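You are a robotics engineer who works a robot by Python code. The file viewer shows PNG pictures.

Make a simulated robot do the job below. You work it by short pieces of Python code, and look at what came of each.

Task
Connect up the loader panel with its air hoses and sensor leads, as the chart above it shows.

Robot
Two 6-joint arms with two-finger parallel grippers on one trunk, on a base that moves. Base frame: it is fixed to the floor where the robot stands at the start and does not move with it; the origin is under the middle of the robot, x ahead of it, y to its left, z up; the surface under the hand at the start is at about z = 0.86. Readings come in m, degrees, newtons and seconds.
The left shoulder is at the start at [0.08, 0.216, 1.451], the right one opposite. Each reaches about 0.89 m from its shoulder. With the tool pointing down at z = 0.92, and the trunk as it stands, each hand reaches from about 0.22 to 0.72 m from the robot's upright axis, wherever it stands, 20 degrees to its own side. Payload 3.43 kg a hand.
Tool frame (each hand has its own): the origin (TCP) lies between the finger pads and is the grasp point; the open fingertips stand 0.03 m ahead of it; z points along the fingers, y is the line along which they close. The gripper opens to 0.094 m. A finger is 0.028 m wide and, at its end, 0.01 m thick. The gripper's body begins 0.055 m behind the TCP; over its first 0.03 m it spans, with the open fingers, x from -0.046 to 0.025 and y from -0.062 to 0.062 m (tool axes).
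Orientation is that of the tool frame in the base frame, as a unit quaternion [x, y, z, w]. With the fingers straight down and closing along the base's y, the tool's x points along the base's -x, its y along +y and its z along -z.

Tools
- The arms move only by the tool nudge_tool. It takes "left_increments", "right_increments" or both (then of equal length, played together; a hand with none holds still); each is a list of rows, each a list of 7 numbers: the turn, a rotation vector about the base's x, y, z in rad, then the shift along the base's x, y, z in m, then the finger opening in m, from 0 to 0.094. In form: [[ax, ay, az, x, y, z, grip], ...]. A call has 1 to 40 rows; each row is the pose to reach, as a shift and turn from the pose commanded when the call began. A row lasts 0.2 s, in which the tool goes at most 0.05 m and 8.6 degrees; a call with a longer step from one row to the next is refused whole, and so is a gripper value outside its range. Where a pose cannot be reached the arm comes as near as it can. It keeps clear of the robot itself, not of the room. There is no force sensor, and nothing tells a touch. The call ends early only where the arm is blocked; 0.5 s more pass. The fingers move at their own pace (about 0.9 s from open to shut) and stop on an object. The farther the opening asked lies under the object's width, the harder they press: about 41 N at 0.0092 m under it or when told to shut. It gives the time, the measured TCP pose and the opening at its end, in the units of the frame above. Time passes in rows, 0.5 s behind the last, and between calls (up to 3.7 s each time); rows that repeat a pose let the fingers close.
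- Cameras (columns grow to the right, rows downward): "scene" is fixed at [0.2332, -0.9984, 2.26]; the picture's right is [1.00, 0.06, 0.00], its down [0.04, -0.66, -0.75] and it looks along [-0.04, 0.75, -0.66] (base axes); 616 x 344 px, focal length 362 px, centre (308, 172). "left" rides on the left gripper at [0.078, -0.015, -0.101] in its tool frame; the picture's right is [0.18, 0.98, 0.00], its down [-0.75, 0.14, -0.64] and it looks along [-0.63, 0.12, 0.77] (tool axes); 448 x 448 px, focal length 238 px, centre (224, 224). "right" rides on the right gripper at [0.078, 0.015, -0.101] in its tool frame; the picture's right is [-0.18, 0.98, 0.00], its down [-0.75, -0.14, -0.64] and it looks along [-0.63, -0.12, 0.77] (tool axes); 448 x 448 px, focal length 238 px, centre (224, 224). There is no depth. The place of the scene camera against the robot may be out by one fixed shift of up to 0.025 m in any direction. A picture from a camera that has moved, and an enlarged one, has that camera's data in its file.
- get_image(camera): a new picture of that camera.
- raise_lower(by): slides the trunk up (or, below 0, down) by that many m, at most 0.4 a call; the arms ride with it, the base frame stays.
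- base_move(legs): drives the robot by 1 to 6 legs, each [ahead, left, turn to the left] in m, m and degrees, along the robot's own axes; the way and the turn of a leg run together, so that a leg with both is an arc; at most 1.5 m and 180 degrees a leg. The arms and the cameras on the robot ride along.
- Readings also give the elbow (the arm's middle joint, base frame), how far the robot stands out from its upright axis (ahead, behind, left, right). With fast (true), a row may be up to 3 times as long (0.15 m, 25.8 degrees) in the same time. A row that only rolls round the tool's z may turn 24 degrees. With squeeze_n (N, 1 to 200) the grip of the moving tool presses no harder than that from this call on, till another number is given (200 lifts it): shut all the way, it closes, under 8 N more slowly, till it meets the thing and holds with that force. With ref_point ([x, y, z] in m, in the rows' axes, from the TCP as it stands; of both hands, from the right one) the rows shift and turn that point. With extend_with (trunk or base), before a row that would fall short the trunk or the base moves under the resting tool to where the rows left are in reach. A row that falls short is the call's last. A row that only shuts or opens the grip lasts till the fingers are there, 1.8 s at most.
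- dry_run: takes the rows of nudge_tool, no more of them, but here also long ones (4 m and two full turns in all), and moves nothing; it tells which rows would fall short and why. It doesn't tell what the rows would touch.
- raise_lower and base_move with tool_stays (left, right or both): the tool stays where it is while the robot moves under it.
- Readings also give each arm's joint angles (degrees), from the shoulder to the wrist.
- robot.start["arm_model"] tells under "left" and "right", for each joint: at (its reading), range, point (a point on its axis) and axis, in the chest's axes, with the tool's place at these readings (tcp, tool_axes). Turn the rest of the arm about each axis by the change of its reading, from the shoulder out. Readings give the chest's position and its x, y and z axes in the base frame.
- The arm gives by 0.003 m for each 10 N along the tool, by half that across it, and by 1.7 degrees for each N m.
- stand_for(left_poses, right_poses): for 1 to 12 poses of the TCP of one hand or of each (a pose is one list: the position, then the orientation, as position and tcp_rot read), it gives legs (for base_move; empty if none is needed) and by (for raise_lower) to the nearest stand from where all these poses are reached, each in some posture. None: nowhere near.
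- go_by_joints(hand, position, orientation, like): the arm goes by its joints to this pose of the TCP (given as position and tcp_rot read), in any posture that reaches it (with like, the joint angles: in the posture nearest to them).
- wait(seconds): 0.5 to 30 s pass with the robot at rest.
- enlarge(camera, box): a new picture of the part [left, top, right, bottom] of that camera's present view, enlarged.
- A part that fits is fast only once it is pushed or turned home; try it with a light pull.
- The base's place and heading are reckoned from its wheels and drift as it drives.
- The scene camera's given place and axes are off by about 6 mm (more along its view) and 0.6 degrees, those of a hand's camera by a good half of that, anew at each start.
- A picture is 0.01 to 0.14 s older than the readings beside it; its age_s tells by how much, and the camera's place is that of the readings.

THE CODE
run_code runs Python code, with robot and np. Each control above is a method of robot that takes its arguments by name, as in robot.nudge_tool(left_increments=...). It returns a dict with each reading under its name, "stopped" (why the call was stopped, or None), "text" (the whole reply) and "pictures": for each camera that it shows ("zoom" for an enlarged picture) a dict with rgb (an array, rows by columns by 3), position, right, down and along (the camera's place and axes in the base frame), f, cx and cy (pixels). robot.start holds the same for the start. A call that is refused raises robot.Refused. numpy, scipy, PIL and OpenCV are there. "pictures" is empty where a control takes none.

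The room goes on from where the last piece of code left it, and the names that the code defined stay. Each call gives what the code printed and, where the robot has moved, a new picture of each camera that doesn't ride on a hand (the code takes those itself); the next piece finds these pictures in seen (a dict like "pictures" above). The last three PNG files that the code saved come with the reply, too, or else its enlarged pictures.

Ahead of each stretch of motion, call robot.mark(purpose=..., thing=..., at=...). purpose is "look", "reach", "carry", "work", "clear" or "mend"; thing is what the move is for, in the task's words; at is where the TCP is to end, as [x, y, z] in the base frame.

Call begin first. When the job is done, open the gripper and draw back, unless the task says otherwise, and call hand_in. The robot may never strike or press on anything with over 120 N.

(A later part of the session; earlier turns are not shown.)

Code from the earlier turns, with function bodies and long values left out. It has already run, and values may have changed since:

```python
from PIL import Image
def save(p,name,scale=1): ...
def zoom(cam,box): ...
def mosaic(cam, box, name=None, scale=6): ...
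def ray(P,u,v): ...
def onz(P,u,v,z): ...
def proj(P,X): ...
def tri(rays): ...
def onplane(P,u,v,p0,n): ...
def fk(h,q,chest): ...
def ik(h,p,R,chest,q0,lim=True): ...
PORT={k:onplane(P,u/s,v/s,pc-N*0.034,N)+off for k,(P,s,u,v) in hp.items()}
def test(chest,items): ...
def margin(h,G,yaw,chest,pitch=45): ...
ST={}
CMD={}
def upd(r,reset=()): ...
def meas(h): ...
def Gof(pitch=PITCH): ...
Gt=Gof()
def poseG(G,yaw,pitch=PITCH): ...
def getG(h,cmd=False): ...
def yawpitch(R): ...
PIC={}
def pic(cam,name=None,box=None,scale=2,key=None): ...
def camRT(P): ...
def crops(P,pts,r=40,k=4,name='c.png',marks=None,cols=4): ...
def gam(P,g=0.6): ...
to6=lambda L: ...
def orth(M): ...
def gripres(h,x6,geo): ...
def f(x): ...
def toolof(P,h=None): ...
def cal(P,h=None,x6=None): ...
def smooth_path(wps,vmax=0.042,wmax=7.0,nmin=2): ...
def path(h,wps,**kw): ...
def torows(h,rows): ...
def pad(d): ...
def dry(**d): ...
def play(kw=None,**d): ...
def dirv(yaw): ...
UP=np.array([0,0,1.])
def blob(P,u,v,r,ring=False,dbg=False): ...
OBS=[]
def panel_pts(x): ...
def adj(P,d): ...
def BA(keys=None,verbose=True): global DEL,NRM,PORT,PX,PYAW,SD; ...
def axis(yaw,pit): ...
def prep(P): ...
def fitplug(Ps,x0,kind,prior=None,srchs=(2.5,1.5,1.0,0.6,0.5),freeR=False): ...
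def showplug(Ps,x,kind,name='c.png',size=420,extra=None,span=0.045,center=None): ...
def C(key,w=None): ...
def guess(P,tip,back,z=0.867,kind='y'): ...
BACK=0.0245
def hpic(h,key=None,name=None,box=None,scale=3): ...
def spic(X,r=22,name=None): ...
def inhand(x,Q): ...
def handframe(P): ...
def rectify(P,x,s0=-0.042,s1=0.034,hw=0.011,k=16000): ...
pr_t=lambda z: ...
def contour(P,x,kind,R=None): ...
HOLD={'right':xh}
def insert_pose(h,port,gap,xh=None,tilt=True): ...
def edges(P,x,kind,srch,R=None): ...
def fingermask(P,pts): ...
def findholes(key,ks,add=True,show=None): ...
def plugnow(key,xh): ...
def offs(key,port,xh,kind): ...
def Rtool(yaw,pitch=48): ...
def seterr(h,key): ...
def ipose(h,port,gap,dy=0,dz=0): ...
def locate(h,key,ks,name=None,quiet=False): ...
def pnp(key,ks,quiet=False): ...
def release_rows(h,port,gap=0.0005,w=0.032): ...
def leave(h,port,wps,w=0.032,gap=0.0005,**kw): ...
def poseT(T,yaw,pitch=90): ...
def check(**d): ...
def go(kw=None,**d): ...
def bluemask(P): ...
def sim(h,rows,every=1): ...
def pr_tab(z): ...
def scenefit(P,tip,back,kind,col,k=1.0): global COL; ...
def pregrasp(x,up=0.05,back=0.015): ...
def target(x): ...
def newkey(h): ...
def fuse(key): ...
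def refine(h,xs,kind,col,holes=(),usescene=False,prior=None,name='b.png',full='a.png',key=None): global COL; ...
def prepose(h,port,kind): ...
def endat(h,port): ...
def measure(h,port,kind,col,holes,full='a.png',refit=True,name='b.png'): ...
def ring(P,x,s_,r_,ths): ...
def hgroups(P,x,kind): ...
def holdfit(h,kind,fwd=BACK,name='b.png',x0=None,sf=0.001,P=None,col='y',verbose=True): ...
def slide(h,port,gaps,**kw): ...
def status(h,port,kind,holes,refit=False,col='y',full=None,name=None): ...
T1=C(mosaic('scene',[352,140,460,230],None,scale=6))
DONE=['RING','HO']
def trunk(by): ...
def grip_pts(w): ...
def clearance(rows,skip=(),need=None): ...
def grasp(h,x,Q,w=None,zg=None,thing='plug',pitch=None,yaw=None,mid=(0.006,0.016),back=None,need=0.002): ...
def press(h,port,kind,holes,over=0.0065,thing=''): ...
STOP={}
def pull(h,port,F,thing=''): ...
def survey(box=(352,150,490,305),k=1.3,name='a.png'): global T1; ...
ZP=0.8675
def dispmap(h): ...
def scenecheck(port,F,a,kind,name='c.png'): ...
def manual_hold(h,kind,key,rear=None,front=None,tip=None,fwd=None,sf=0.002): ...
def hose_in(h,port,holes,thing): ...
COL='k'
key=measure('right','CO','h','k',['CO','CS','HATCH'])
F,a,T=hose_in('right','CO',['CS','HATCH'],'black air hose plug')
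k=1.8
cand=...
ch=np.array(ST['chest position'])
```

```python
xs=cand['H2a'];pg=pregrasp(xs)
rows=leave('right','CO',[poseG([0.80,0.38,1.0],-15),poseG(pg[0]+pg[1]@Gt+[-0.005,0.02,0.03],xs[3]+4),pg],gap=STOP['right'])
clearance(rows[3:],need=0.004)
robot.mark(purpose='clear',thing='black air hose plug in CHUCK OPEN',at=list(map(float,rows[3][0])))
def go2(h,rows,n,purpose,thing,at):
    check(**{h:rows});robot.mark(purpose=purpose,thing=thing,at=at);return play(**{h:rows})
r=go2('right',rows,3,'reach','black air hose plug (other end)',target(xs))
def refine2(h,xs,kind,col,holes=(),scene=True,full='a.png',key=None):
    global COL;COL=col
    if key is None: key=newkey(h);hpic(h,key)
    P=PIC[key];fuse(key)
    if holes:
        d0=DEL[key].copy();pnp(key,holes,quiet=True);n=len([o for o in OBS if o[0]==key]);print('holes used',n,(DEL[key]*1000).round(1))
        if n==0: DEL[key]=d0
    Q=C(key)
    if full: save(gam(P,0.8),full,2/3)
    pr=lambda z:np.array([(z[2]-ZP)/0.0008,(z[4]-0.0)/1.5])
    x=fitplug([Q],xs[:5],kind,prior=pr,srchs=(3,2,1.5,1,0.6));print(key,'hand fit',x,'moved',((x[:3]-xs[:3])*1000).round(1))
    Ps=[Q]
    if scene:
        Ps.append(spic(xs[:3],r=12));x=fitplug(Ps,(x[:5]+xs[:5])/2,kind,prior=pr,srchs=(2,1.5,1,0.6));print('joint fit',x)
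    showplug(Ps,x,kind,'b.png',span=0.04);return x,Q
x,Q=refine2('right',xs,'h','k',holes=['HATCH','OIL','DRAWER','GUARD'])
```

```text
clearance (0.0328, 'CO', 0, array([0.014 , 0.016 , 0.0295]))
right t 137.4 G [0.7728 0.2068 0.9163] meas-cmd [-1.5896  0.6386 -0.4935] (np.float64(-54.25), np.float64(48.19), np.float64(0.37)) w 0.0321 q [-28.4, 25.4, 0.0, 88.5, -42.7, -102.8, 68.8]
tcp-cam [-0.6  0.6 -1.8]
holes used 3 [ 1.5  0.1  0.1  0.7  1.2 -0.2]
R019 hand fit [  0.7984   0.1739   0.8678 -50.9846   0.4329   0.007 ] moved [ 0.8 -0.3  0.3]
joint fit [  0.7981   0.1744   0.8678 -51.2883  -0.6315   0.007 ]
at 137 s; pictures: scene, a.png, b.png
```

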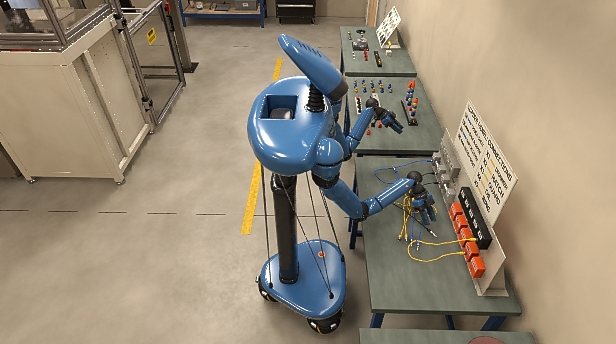

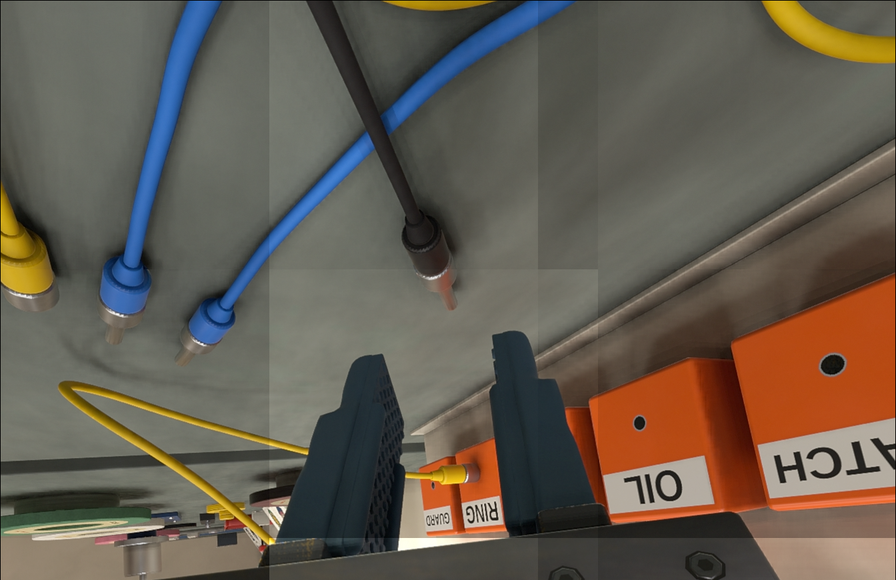

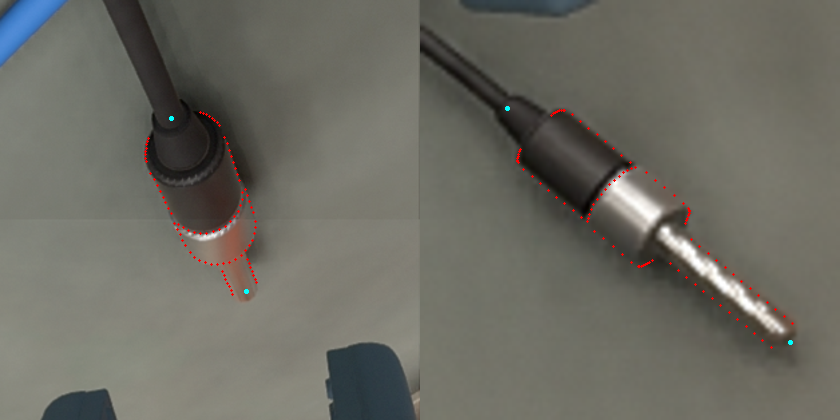

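```python
r=grasp('right',x,Q,w=0.030,thing='black air hose plug',back=0.025)
HOLD['right'],_=holdfit('right','h',col='k',fwd=0.025,name='d.png');H0=HOLD['right'].copy()
G0=getG('right',True);pre=prepose('right','1B','h')
rows=path('right',[poseG(G0+[-0.004,0.008,0.05],-46),poseG([0.78,0.38,1.03],-8),poseG([0.79,0.535,1.06],2),pre])
clearance(rows,need=0.01)
robot.mark(purpose='carry',thing='black air hose plug to 1B',at=endat('right','1B'))
r=go(right=rows)
key=measure('right','1B','h','k',['1A','1B','2A','2B','CS'])
HOLD['right']=H0;F,a,T=offs(key,'1B',HOLD['right'],'h');scenecheck('1B',F,a,'h')
```

```text
clearance (0.0845, 'OILblk', 2, array([-0.014 ,  0.033 ,  0.0096]))
right t 139.0 G [0.7832 0.1932 0.8671] meas-cmd [0.6535 0.1392 0.9847] (np.float64(-51.12), np.float64(48.28), np.float64(-0.05)) w 0.0121 q [-26.4, 22.8, 0.0, 83.5, -40.7, -94.3, 70.0]
in hand [25.26 -0.1   0.28] [-0.08  0.68] score 9.6 of 15
clearance (0.0506, 'up', 12, array([-0.014 , -0.0165,  0.0295]))
right t 142.1 G [0.814  0.5515 1.0613] meas-cmd [ 0.6444 -0.0468  0.8867] (np.float64(1.96), np.float64(48.78), np.float64(-0.0)) w 0.0121 q [-47.6, 54.9, 0.0, 61.4, -28.2, -85.4, 40.1]
  1A [881.3 603.2] size [7.  7.3] ok
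  1B [682.  636.7] size [0.9 1.8] REJECT
  2A [483.9 663.2] size [7.1 7. ] ok
  2B [303.2 690.5] size [7.1 7. ] ok
  CS [132.6 341.8] size [7.  7.1] ok
 del [-0.1  1.2 -0.8 -0.9 -0.2 -0.9] res 0.49
in hand [25.11 -0.2   2.06] [-0.22  4.21] score 8.4 of 15
collar [-46.5    6.07  -1.15] tip [-16.56   6.04   0.73] axis deg [-0.05  3.59]
err [-0.3724  0.1041  2.0415] [ 0.0789 -0.0538  0.1359]
collar [-46.37   6.18  -2.93] tip [-16.37   6.23  -2.9 ] axis deg [0.1  0.06]
tip drawn at 360 225
at 142 s; pictures: scene, b.png, a.png, c.png
```

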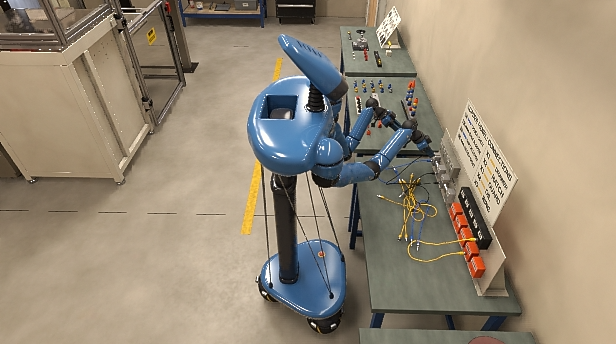

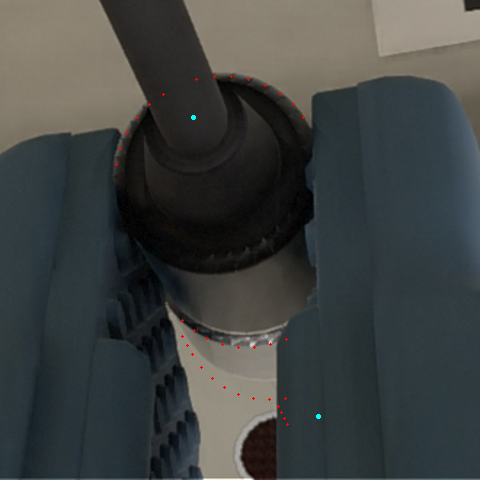

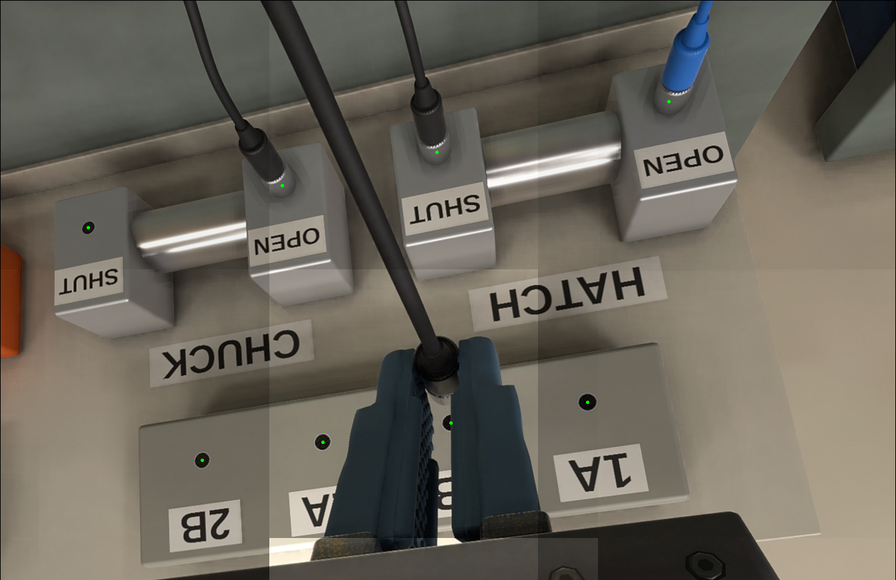

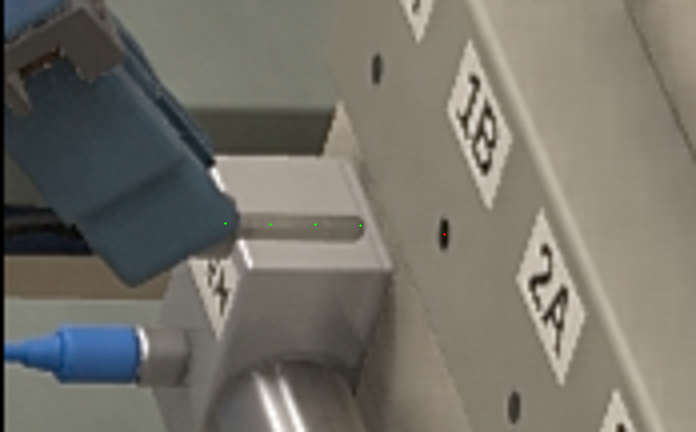

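```python
manual_hold('right','h',key,rear=(215,173),front=380,tip=(364,228),fwd=0.025);F,a,T=offs(key,'1B',HOLD['right'],'h')
F,a,T=hose_in('right','1B',['1A','2A','2B','CS'],'black air hose plug');scenecheck('1B',F,a,'h')
```

```text
in hand [26.25 -0.37 -0.07] [-0.12  0.75] res [ 0.6 -0.6 -0.3  0.1  0.1  0.1 -0.3 -0.2 -0.3]
collar [-45.37   5.91  -3.3 ] tip [-15.37   5.94  -3.23] axis deg [0.06 0.13]
right t 144.0 G [0.8371 0.5465 1.0646] meas-cmd [0.1848 0.0078 0.7888] (np.float64(1.81), np.float64(49.04), np.float64(-0.06)) w 0.0121 q [-45.8, 57.9, 0.0, 55.9, -27.4, -82.5, 39.8]
collar [-21.49   0.71  -0.07] tip [ 8.51  0.65 -0.04] axis deg [-0.12  0.07]
err [0.1154 0.8596 1.9335] [ 0.0845 -0.1268  0.0752]
 give mm [ 0.5  0.8 -0.1]
right t 145.6 G [0.86   0.5473 1.0652] meas-cmd [-5.4538 -0.0614  1.3971] (np.float64(1.69), np.float64(49.62), np.float64(-0.38)) w 0.0121 q [-44.3, 63.0, 0.0, 45.5, -26.9, -78.0, 40.9]
collar [0.7  0.42 0.  ] tip [30.7   0.28 -0.31] axis deg [-0.27 -0.6 ]
err [-6.1782  0.4425  2.3174] [-0.3272  0.5335 -0.0708]
 give mm [-5.8  0.3  0.3]
tip drawn at 582 237
at 146 s; pictures: scene, c.png
```

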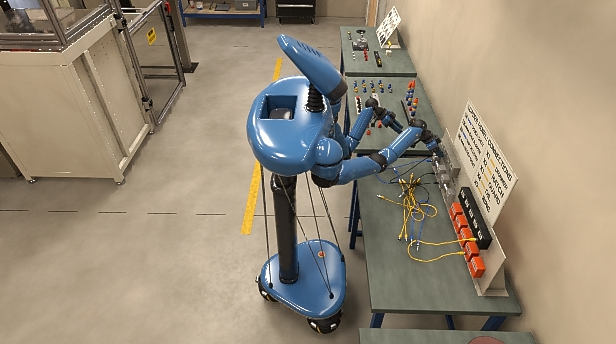

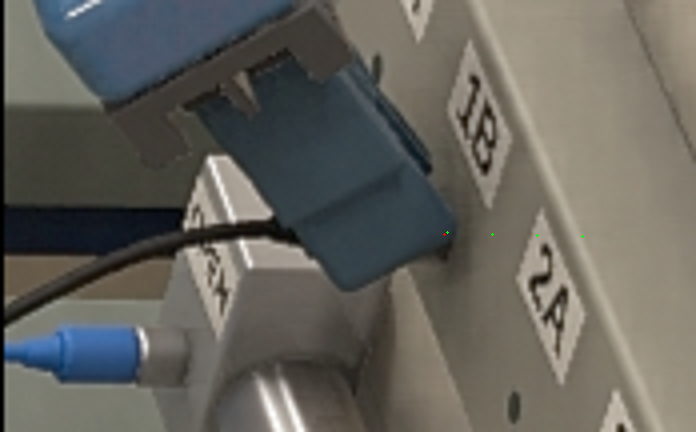

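```python
pull('right','1B',F,'black air hose plug');survey((362,150,472,270),1.8)
```

```text
right t 146.2 G [0.8607 0.5473 1.0648] meas-cmd [4.0527 0.2393 1.0477] (np.float64(1.96), np.float64(48.67), np.float64(-0.0)) w 0.0121 q [-44.5, 61.4, 0.0, 48.7, -27.2, -78.6, 40.5]
PULL moved mm 0.71
at 146 s; pictures: scene, a.png
```

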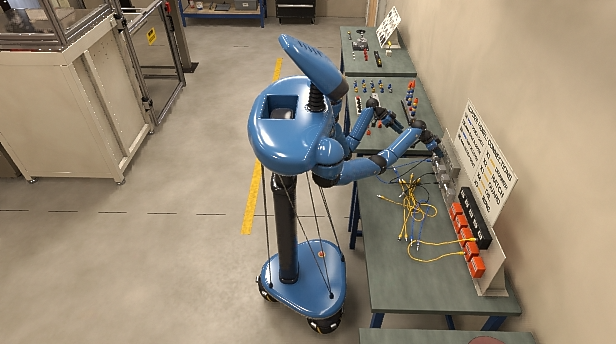

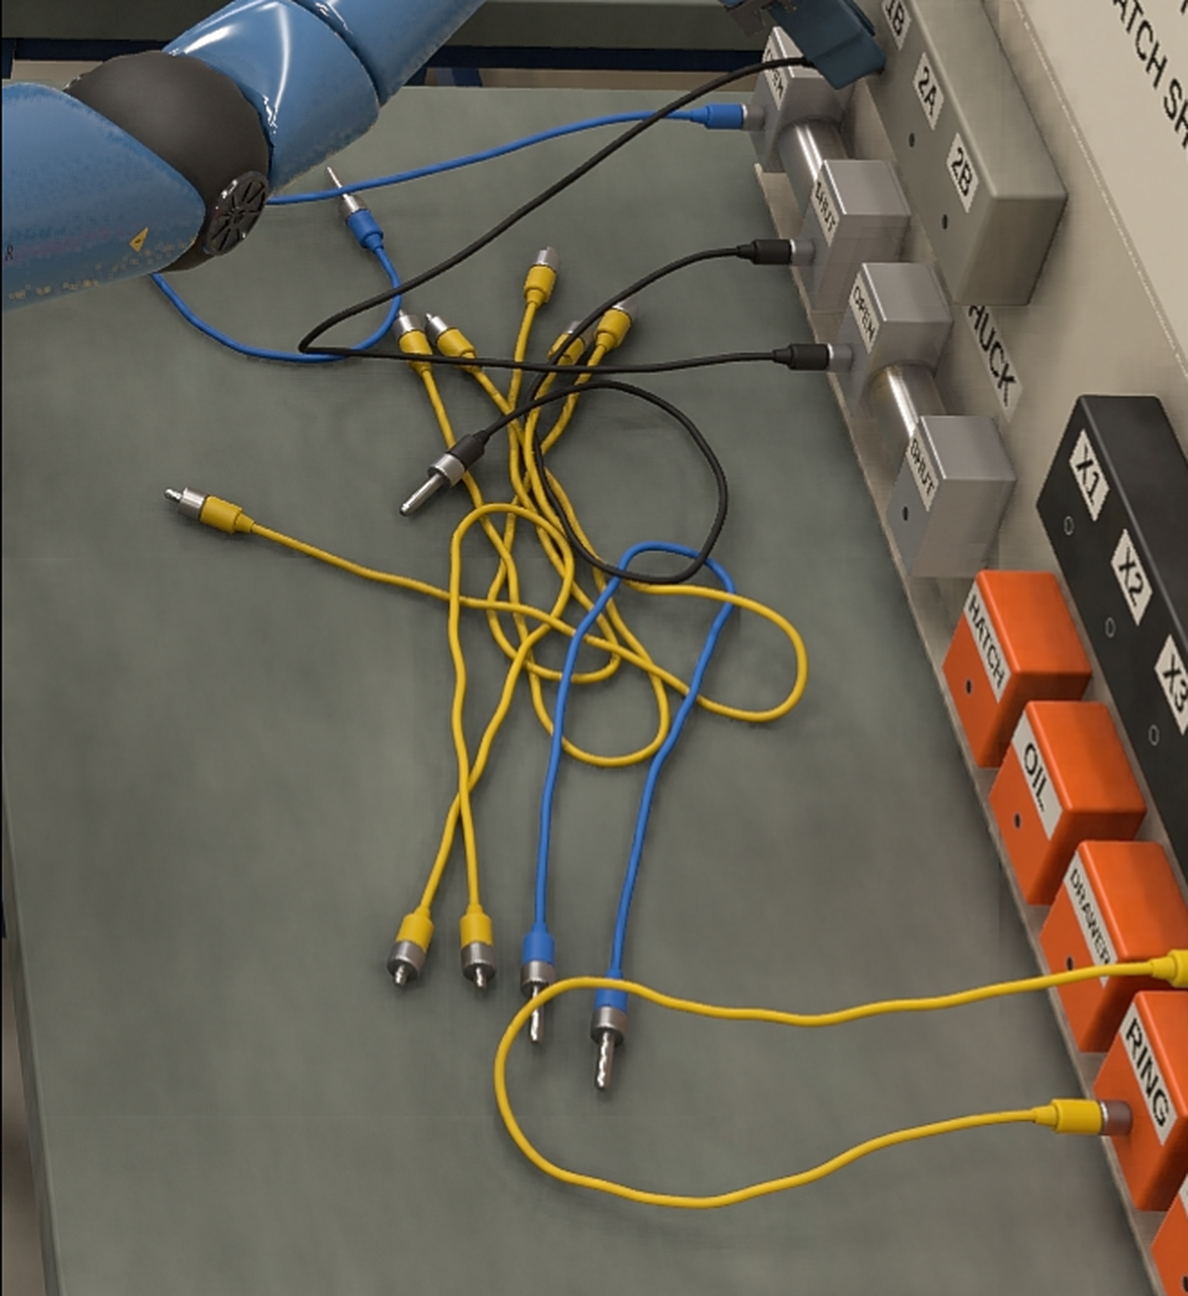

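```python
if '1B' not in DONE: DONE.append('1B')
def letgo(h,port,thing,w=0.032):
    rows=release_rows(h,port,STOP[h],w);robot.mark(purpose='clear',thing=thing+' in '+port,at=list(map(float,rows[-1][0]-NRM*0.022+UP*0.028)))
    return rows
def away(h,wps,w=0.032,**kw):
    p,R=CMD[h];return path(h,[(p-NRM*0.022+UP*0.028,R,w)]+[(a[0],a[1],a[2] if len(a)>2 else w) for a in wps],**kw)
xs=cand['B1b'];pg=pregrasp(xs)
play(right=letgo('right','1B','black air hose plug'))
rowsR=away('right',[poseG([0.79,0.42,1.13],8,38),poseG([0.75,0.1,1.11],0,34),poseG([0.64,-0.20,1.04],-20,36)])
rowsL=[(*CMD['left'],0.032)]*7+path('left',[(*poseG([0.72,0.55,1.10],-30,32),0.03),(*poseG([0.725,0.30,1.04],-75,38),0.028),(*poseG(pg[0]+pg[1]@Gt+[0,0.015,0.03],xs[3]+2,47),0.028),(*pg,0.028)])
sim('left',rowsL[6:],3);print(len(rowsR),len(rowsL))
check(left=rowsL,right=rowsR)
robot.mark(purpose='reach',thing='blue air hose plug',at=target(xs))
r=play(left=rowsL,right=rowsR)
x,Q=refine2('left',xs,'h','b')
```

```text
right t 147.1 G [0.8592 0.549  1.0654] meas-cmd [-0.4508  1.8341  1.6715] (np.float64(1.66), np.float64(49.14), np.float64(-0.13)) w 0.0321 q [-44.4, 62.0, 0.0, 47.5, -26.9, -78.4, 40.6]
0 [  50.   20.    0.  120.   49. -103.  -36.] 0.0 elbow [0.36 0.64 0.98]
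3 [  39.   18.    0.  129.   48. -104.  -29.] 0.0 elbow [0.37 0.61 0.98]
6 [  23.   16.    0.  134.   43. -102.  -24.] 0.0 elbow [0.38 0.57 0.97]
9 [   9.   19.    0.  128.   46. -104.  -30.] 0.0 elbow [0.4  0.54 0.98]
12 [  -4.   22.    0.  115.   48. -103.  -40.] 0.0 elbow [0.42 0.51 0.99]
15 [ -17.   28.    0.   97.   45. -101.  -52.] 0.0 elbow [0.45 0.46 1.01]
18 [-25.  36.   0.  73.  41. -95. -67.] 0.0 elbow [0.47 0.42 1.04]
19 [-26.  36.   0.  70.  41. -94. -69.] 0.0 elbow [0.47 0.41 1.04]
22 26
left t 152.7 G [0.7259 0.1331 0.9191] meas-cmd [2.8634 0.9981 2.2927] (np.float64(-102.89), np.float64(48.27), np.float64(-0.3)) w 0.0279 q [-25.9, 37.0, 0.0, 69.0, 40.7, -93.9, -69.6]
right t 152.7 G [ 0.6414 -0.1975  1.0417] meas-cmd [1.3862 2.5266 1.6982] (np.float64(-19.88), np.float64(36.0), np.float64(-0.21)) w 0.0321 q [45.9, 8.2, 0.0, 133.8, 20.5, -90.7, -15.6]
tcp-cam [0.5 1.8 1.3]
L023 hand fit [   0.712     0.0927    0.867  -104.522    -0.5841    0.0069] moved [-2.4 -0.9 -0.5]
joint fit [   0.7123    0.094     0.8675 -104.4526   -1.4931    0.0069]
at 153 s; pictures: scene, a.png, b.png
```

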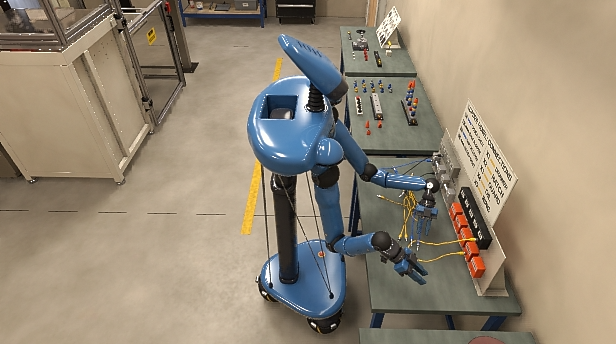

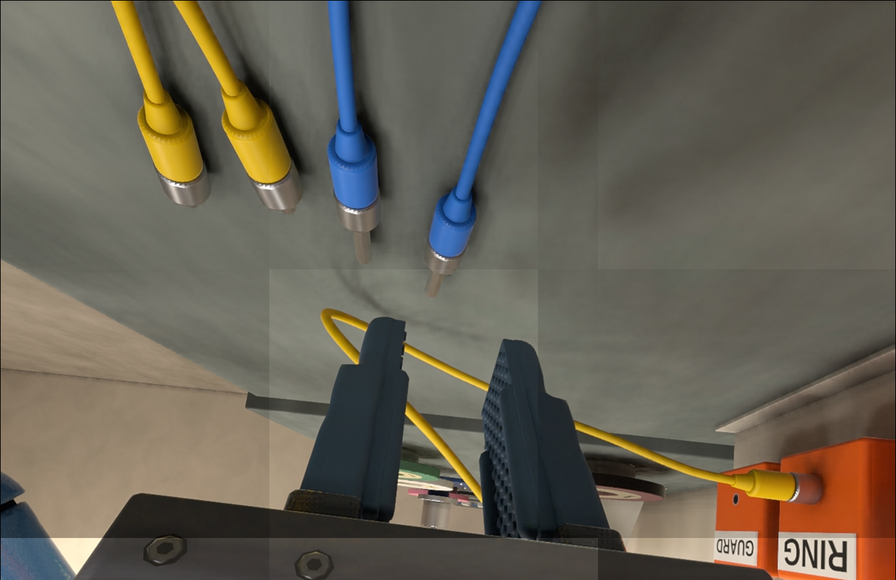

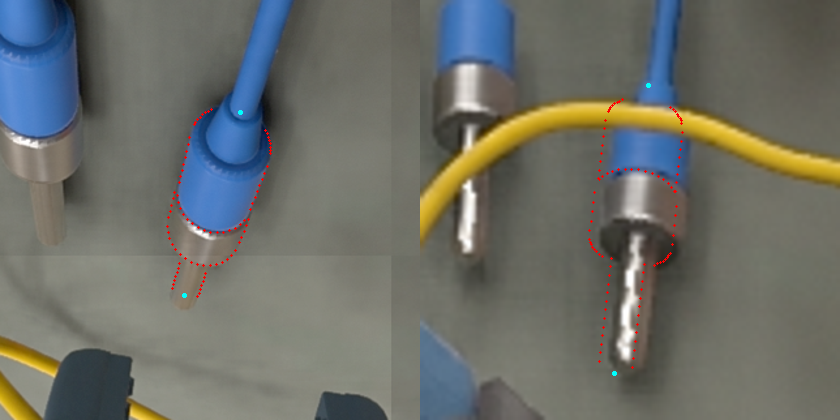

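```python
x[:3]+=np.cross(UP,dirv(x[3]))*0.001
r=grasp('left',x,Q,w=0.024,thing='blue air hose plug',back=0.0255)
HOLD['left'],_=holdfit('left','h',col='b',fwd=0.0245,name='d.png');H0=HOLD['left'].copy()
G0=getG('left',True);pre=prepose('left','CS','h')
rows=path('left',[poseG(G0+[0.004,0.014,0.045],-96),poseG([0.745,0.24,0.96],-45),poseG([0.785,0.345,0.94],-4),pre])
clearance(rows,need=0.01)
robot.mark(purpose='carry',thing='blue air hose plug to CHUCK SHUT',at=endat('left','CS'))
r=go(left=rows)
key=measure('left','CS','h','b',['CS','HATCH','OIL'])
HOLD['left']=H0;F,a,T=offs(key,'CS',HOLD['left'],'h');scenecheck('CS',F,a,'h')
```

```text
clearance (0.0915, 'HATCHblk', 0, array([ 0.025,  0.058, -0.12 ]))
left t 154.5 G [0.723  0.1177 0.8688] meas-cmd [ 5.2303 -0.6023  3.1133] (np.float64(-104.38), np.float64(48.39), np.float64(-0.1)) w 0.0126 q [-27.3, 37.3, 0.0, 59.6, 40.4, -86.7, -75.8]
in hand [24.86 -0.2  -0.41] [-0.16  0.12] score 12.3 of 15
clearance (0.0505, 'CSblk', 16, array([-0.014 , -0.0065,  0.0295]))
left t 158.5 G [0.8242 0.359  0.9273] meas-cmd [ 4.535  -0.7222  1.3305] (np.float64(1.74), np.float64(48.27), np.float64(0.07)) w 0.0126 q [-21.2, 20.2, 0.0, 98.7, -15.2, -80.0, 20.2]
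  CS [653.2 619.9] size [0.9 1.5] REJECT
  HATCH [253.2 552.9] size [6.6 6.8] ok
 del [-0.2 -0.1 -0.5 -0.3 -0.9  0.4] res 0.15
in hand [25.08 -0.04 -1.59] [-0.   -2.26] score 10.3 of 15
collar [-43.1   -6.43  -4.82] tip [-13.13  -6.44  -6.2 ] axis deg [-0.02 -2.64]
err [ 2.7114 -0.4584  1.4728] [-0.0191  0.2551 -0.0944]
collar [-43.31  -6.59  -3.64] tip [-13.31  -6.68  -3.77] axis deg [-0.17 -0.26]
tip drawn at 395 262
at 159 s; pictures: scene, b.png, a.png, c.png
```

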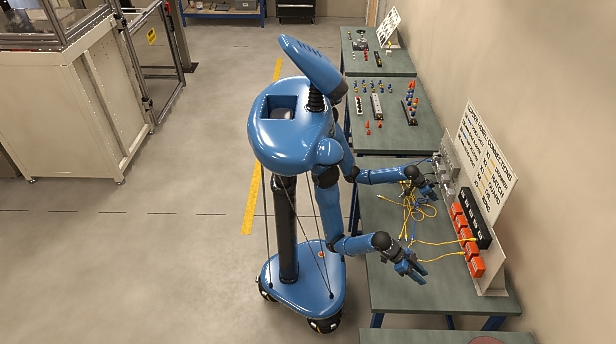

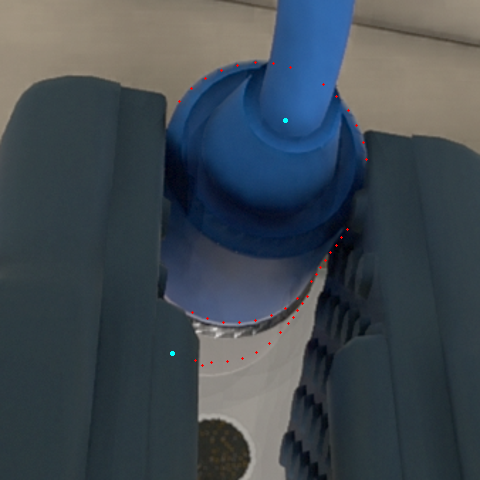

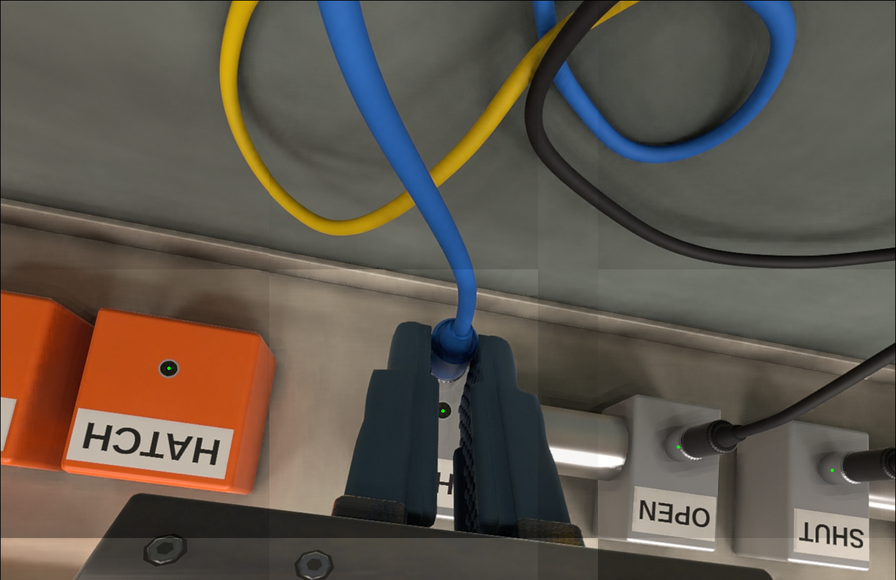

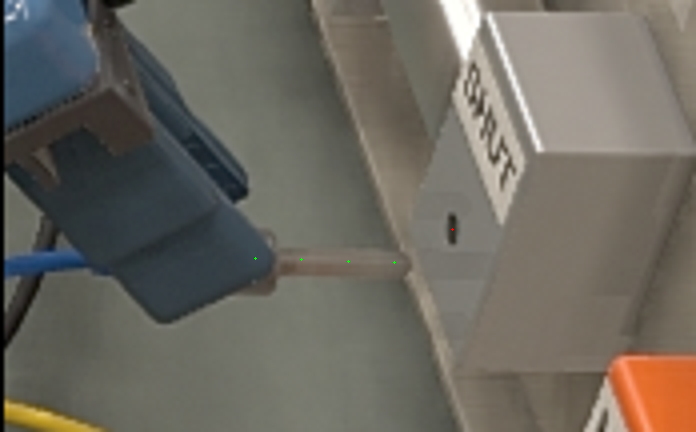

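```python
manual_hold('left','h',key,rear=(266.5,160),front=375,tip=(411,264),fwd=0.027,sf=0.003);F,a,T=offs(key,'CS',HOLD['left'],'h')
F,a,T=hose_in('left','CS',['HATCH','OIL'],'blue air hose plug');scenecheck('CS',F,a,'h')
holdfit('left','h',col='b',fwd=HOLD['left'][0],x0=HOLD['left']);
```

```text
in hand [28.87  0.32 -1.58] [-0.22  1.15] res [ 0.6  0.8 -0.5  0.2 -0.4  0.2 -0.6 -0.2 -0.6]
collar [-39.3   -6.07  -4.84] tip [-9.31 -6.19 -4.43] axis deg [-0.23  0.78]
left t 160.5 G [0.8399 0.3664 0.9307] meas-cmd [ 3.1012  0.121  -0.4823] (np.float64(2.14), np.float64(49.39), np.float64(0.18)) w 0.0126 q [-19.7, 23.2, 0.0, 95.5, -14.3, -80.5, 19.1]
collar [-21.16   0.56  -0.67] tip [ 8.84  0.67 -0.81] axis deg [ 0.21 -0.26]
err [ 3.5548 -0.043   0.9323] [0.2247 0.5264 0.2249]
 give mm [ 0.8  0.4 -0.5]
left t 162.1 G [0.8637 0.3686 0.9326] meas-cmd [-1.6154  1.3512  1.3661] (np.float64(1.7), np.float64(50.38), np.float64(-0.0)) w 0.0126 q [-18.5, 26.9, 0.0, 89.7, -13.1, -78.9, 18.3]
collar [ 2.49 -0.1  -0.55] tip [32.48 -0.22 -1.11] axis deg [-0.22 -1.06]
err [-1.255  -0.6331  1.4523] [-0.0299  1.3177 -0.2044]
 give mm [-4.  -0.2 -0. ]
tip drawn at 602 236
in hand [28.62  0.15 -1.35] [-0.26  1.58] score 10.6 of 14
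at 162 s; pictures: scene, c.png, b.png
```

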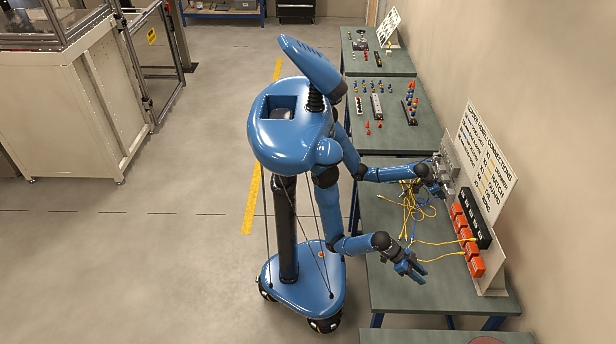

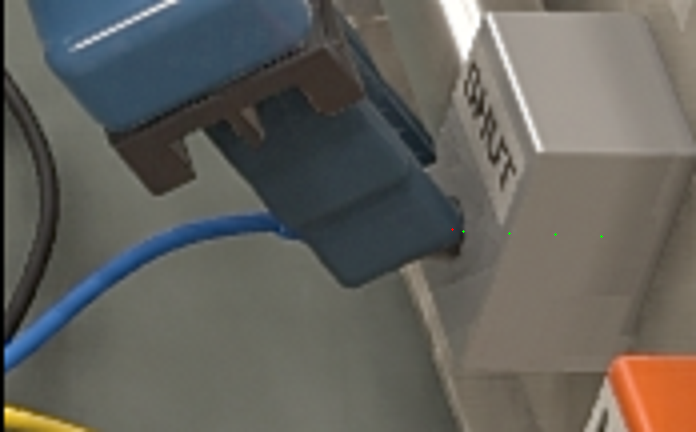

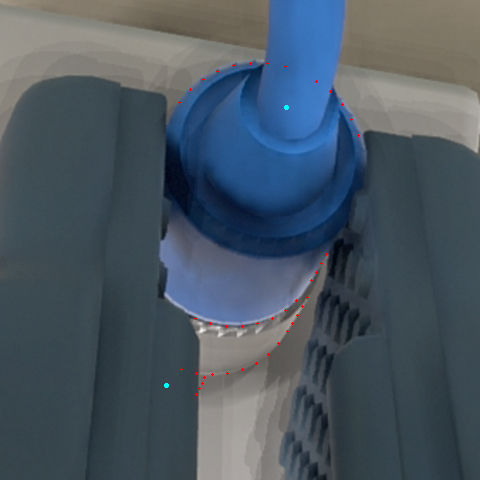

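```python
def pull(h,port,F,thing=''):
    st=-(F-PORT[port])@NRM;STOP[h]=st;g0=getG(h)
    robot.mark(purpose='work',thing='light pull on '+thing+' in '+port,at=endat(h,port))
    slide(h,port,[st-0.001,st+0.003]);mv=(getG(h)-g0)@NRM*1000;print('PULL moved mm',round(mv,2))
    if mv>-1.2 and port not in DONE: DONE.append(port)
    return mv
pull('left','CS',F,'blue air hose plug');survey((362,150,472,270),1.8)
```

```text
left t 163.1 G [0.8638 0.3687 0.9322] meas-cmd [5.5278 1.6866 1.0174] (np.float64(2.0), np.float64(49.4), np.float64(0.12)) w 0.0126 q [-18.6, 26.2, 0.0, 90.7, -13.4, -78.3, 18.4]
PULL moved mm 0.14
at 163 s; pictures: scene, a.png
```

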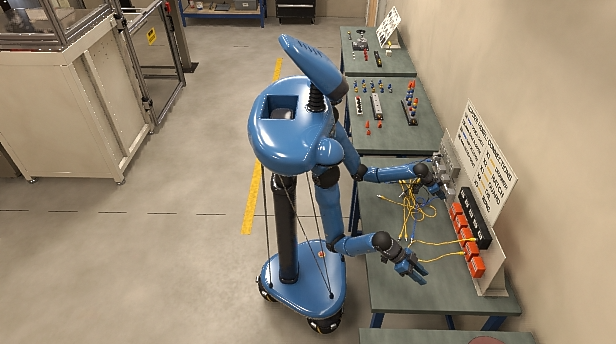

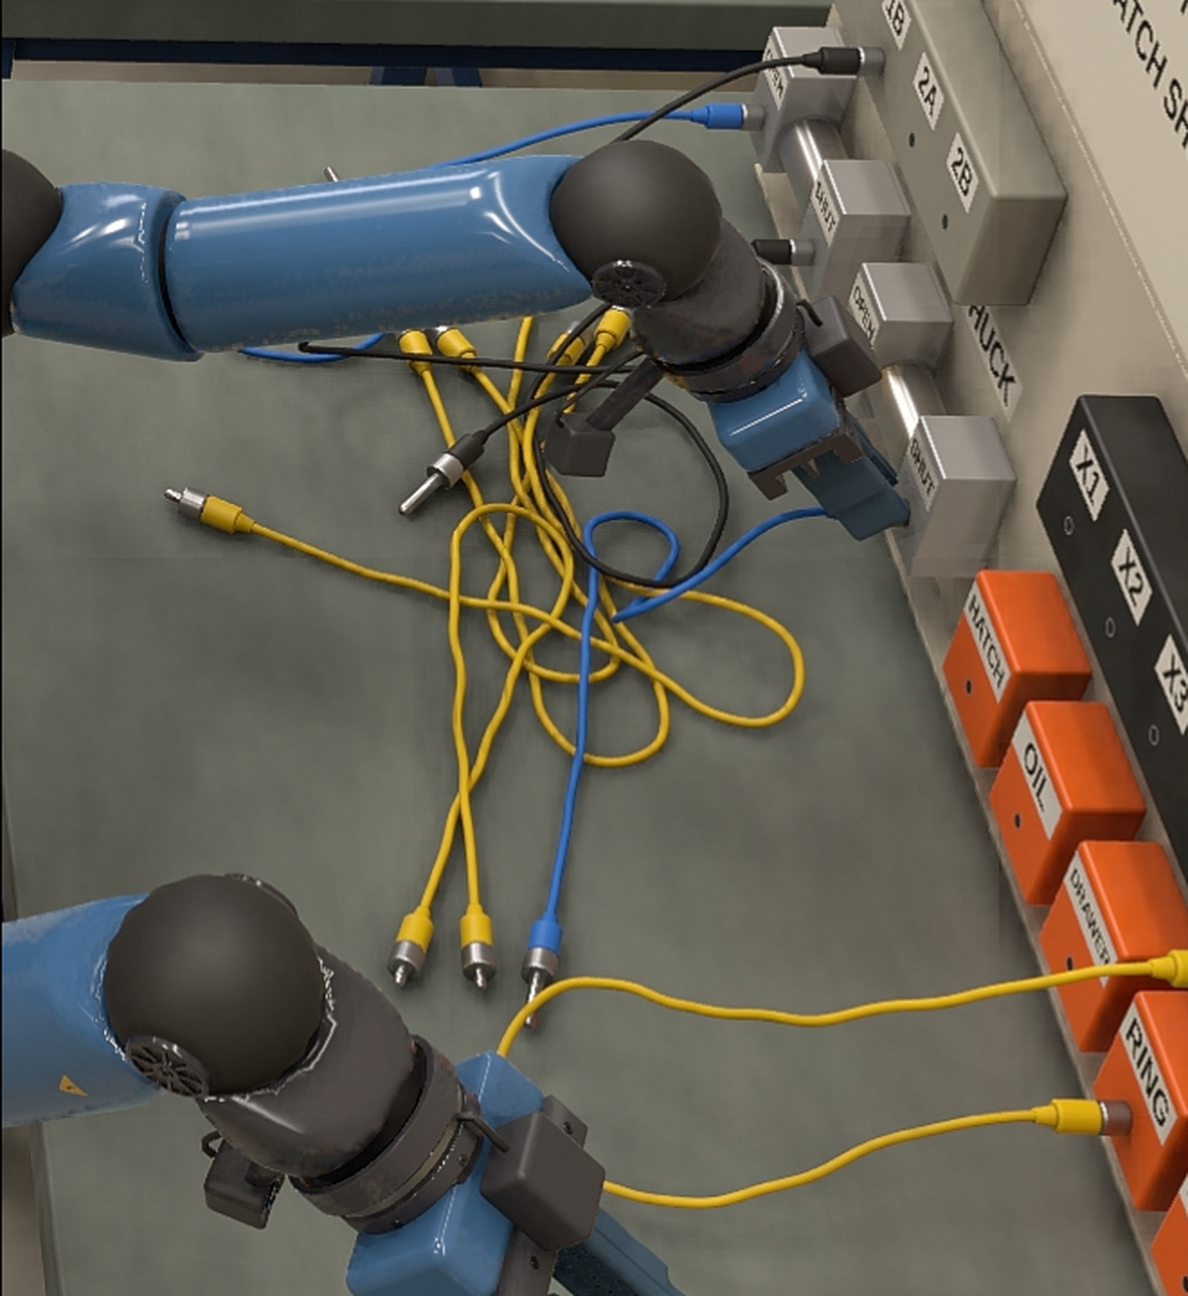

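```python
xs=scenefit(T1,(531,1024),(547,922),'h','b',1.8);pg=pregrasp(xs)
play(left=letgo('left','CS','blue air hose plug'))
CMD['left']=(CMD['left'][0]+[0.003,0,0.0015],CMD['left'][1])
rows=away('left',[(*poseG([0.76,0.27,1.0],-45),0.028),(*poseG(pg[0]+pg[1]@Gt+[0.008,0.015,0.03],xs[3]+4),0.026),(*pg,0.026)])
check(left=rows);robot.mark(purpose='reach',thing='blue air hose plug (other end)',at=target(xs))
r=play(left=rows)
x,Q=refine2('left',xs,'h','b',holes=['GUARD'])
```

```text
scene fit [   0.6895    0.1283    0.8675 -105.5549    0.    ] [   0.6887    0.1251    0.8675 -106.2971    0.1186    0.0069]
left t 164.2 G [0.8651 0.3688 0.9335] meas-cmd [3.7945 1.6928 2.3408] (np.float64(2.0), np.float64(49.25), np.float64(0.11)) w 0.0325 q [-18.5, 26.5, 0.0, 90.4, -13.4, -78.3, 18.3]
left t 168.6 G [0.6985 0.1643 0.9157] meas-cmd [-1.2777  1.2328 -1.0609] (np.float64(-106.47), np.float64(47.99), np.float64(-0.22)) w 0.0266 q [-23.9, 31.9, 0.0, 77.6, 42.3, -99.9, -71.4]
tcp-cam [-1.9  0.5 -0.4]
holes used 1 [-0.9 -0.6  1.3  1.3  0.5  1.2]
L027 hand fit [   0.6887    0.1252    0.8682 -107.1872   -0.5388    0.007 ] moved [0.  0.1 0.7]
joint fit [   0.6885    0.1247    0.8679 -107.154    -0.4706    0.007 ]
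at 169 s; pictures: scene, a.png, b.png
```

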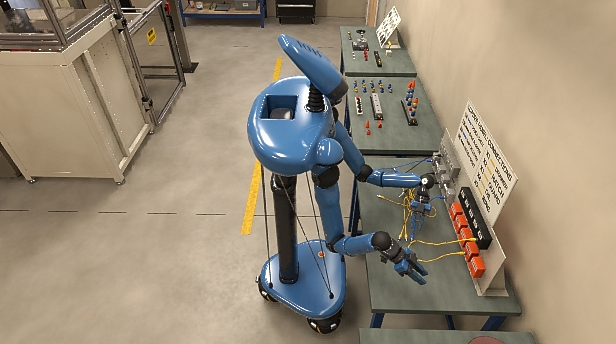

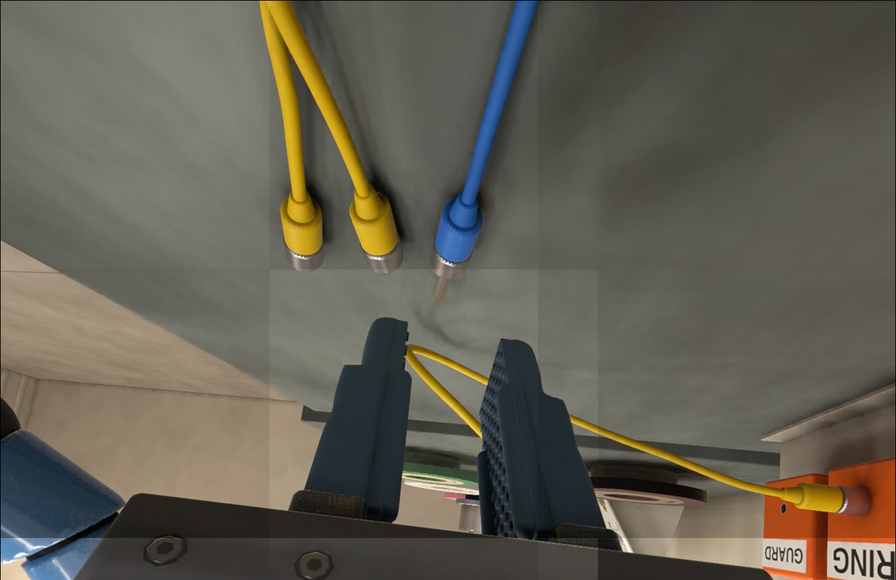

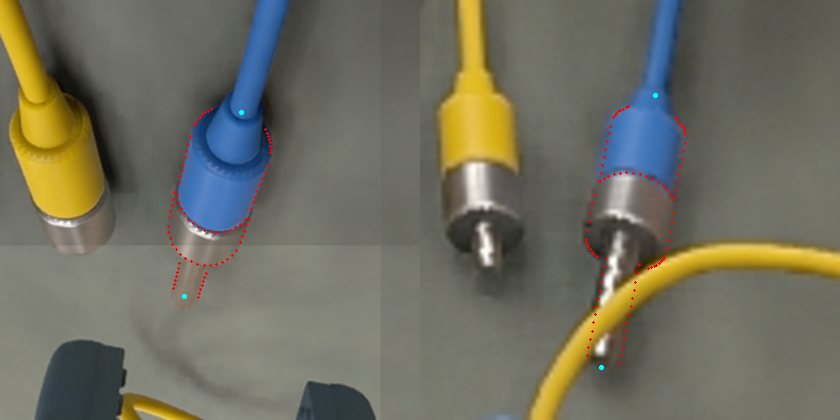

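```python
x[:3]+=np.cross(UP,dirv(x[3]))*0.001
r=grasp('left',x,Q,w=0.024,thing='blue air hose plug',back=0.025)
HOLD['left'],_=holdfit('left','h',col='b',fwd=0.025,name='d.png');H0=HOLD['left'].copy()
G0=getG('left',True);pre=prepose('left','1A','h')
rows=path('left',[poseG(G0+[0.005,0.014,0.05],-97),poseG([0.735,0.31,1.03],-45,42),poseG([0.765,0.50,1.095],-6,42),poseG([0.785,0.595,1.075],1,47),pre],vmax=0.038)
clearance(rows,need=0.01)
robot.mark(purpose='carry',thing='blue air hose plug to 1A',at=endat('left','1A'))
r=go(left=rows)
key=measure('left','1A','h','b',['1A','2A','2B'])
HOLD['left']=H0;F,a,T=offs(key,'1A',HOLD['left'],'h');scenecheck('1A',F,a,'h')
```

```text
clearance (0.0903, 'CS', 0, array([ 0.1  ,  0.033, -0.125]))
left t 170.5 G [0.6971 0.147  0.8656] meas-cmd [ 1.7548 -0.4189 -0.7115] (np.float64(-107.28), np.float64(48.16), np.float64(-0.1)) w 0.0122 q [-25.6, 31.4, 0.0, 69.4, 41.4, -92.7, -76.7]
in hand [24.31  0.2   1.1 ] [0.11 0.85] score 11.1 of 15
clearance (0.032, '1B', 19, array([-0.014 , -0.0165,  0.0295]))
left t 175.0 G [0.8112 0.599  1.0581] meas-cmd [-1.6203 -0.372  -1.57  ] (np.float64(1.6), np.float64(48.89), np.float64(0.01)) w 0.012 q [10.2, 27.6, 0.0, 115.1, 5.7, -101.9, -5.4]
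  1A [655.5 634.9] size [0.6 0.7] REJECT
  2A [226.  567.9] size [7.  7.2] ok
 del [-0.2 -0.3 -0.3 -0.1 -0.6  0.7] res 0.11
in hand [23.86  0.1   1.  ] [ 0.27 -0.08] score 10.7 of 15
collar [-46.56  -6.91  -6.35] tip [-16.57  -6.83  -6.85] axis deg [ 0.16 -0.96]
err [-0.0847 -0.7905 -1.2353] [ 0.0717  0.0397 -0.0598]
collar [-46.11  -6.81  -6.25] tip [-16.11  -6.82  -6.27] axis deg [-0.   -0.04]
tip drawn at 379 276
at 175 s; pictures: scene, b.png, a.png, c.png
```

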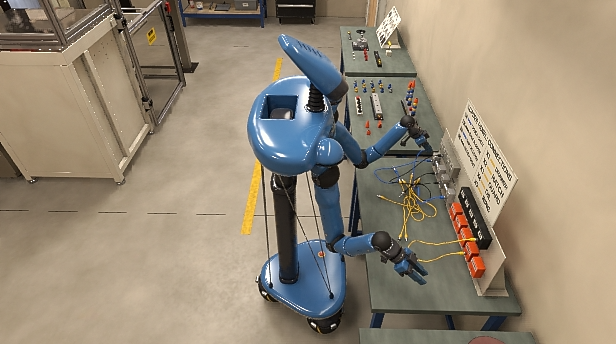

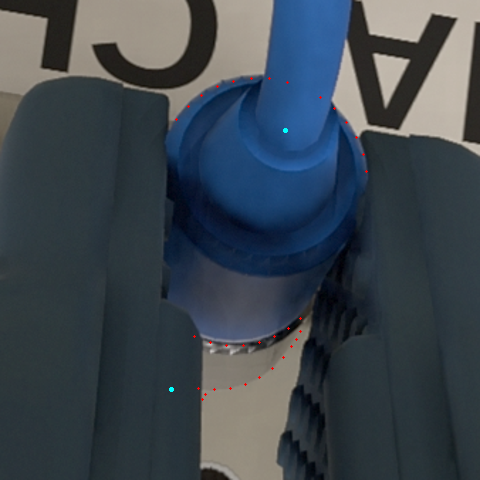

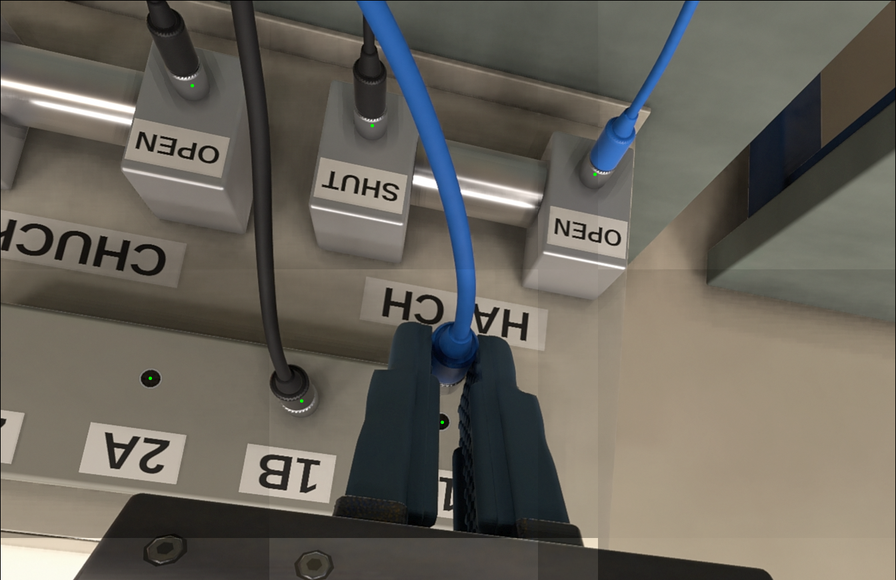

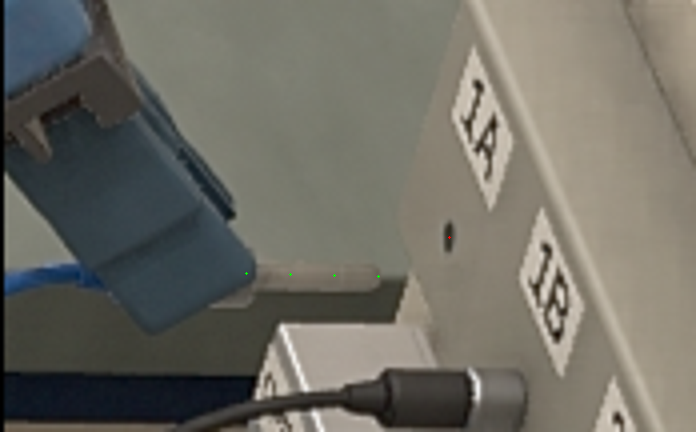

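```python
manual_hold('left','h',key,rear=(267.5,175),front=390,tip=(381,277),fwd=0.0245);F,a,T=offs(key,'1A',HOLD['left'],'h')
F,a,T=hose_in('left','1A',['2A','2B'],'blue air hose plug');scenecheck('1A',F,a,'h')
```

```text
in hand [25.07  0.24  0.76] [0. 1.] res [ 0.3  0.5  0.   0.2 -0.1 -0.1  0.2 -0.2  0.1]
collar [-45.35  -6.77  -6.6 ] tip [-15.35  -6.83  -6.54] axis deg [-0.11  0.11]
left t 176.4 G [0.8355 0.6075 1.0654] meas-cmd [-0.4193  0.6649 -0.9145] (np.float64(1.49), np.float64(49.5), np.float64(0.06)) w 0.012 q [10.6, 31.4, 0.0, 109.9, 6.0, -101.0, -5.8]
collar [-22.06   0.13   0.19] tip [ 7.94  0.01 -0.01] axis deg [-0.22 -0.39]
err [-0.1537 -0.572  -0.8746] [ 0.0685  0.4276 -0.2771]
 give mm [-0.1  0.2  0.4]
left t 178.1 G [0.8582 0.6062 1.0655] meas-cmd [-6.2249 -1.5055 -0.8268] (np.float64(1.48), np.float64(50.23), np.float64(-0.29)) w 0.0124 q [10.2, 34.7, 0.0, 103.7, 5.8, -99.2, -5.7]
collar [-0.45  0.37  0.76] tip [29.54  0.27  0.12] axis deg [-0.21 -1.23]
err [-7.047  -0.5463  0.0672] [-0.2097  1.2599 -0.2675]
 give mm [-7.   0.2  1.3]
tip drawn at 579 238
at 178 s; pictures: scene, c.png
```

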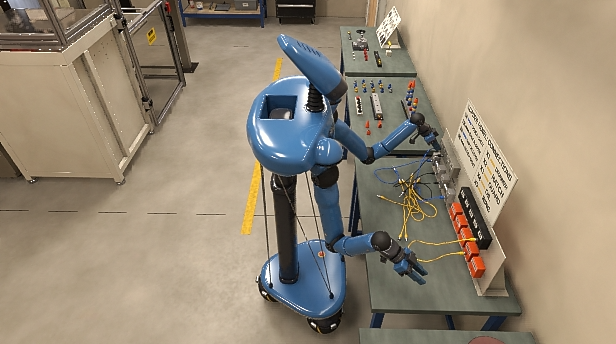

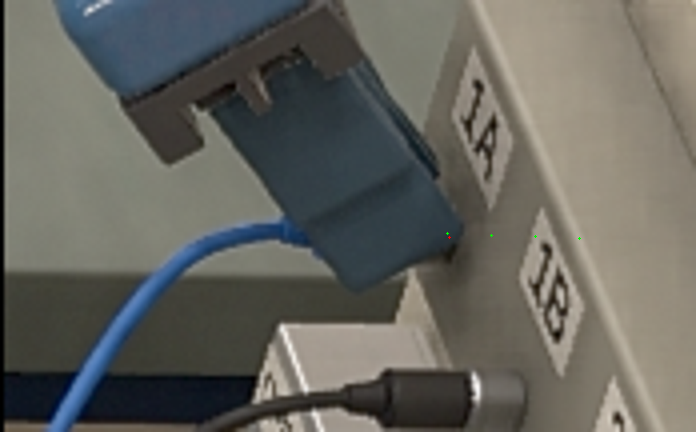

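```python
pull('left','1A',F,'blue air hose plug');survey((362,145,472,265),1.8)
```

```text
left t 179.1 G [0.8587 0.6067 1.0653] meas-cmd [ 4.2    -0.6761 -0.9574] (np.float64(1.66), np.float64(49.14), np.float64(-0.13)) w 0.0124 q [10.2, 33.7, 0.0, 105.4, 5.7, -98.4, -5.6]
PULL moved mm 0.5
at 179 s; pictures: scene, a.png
```

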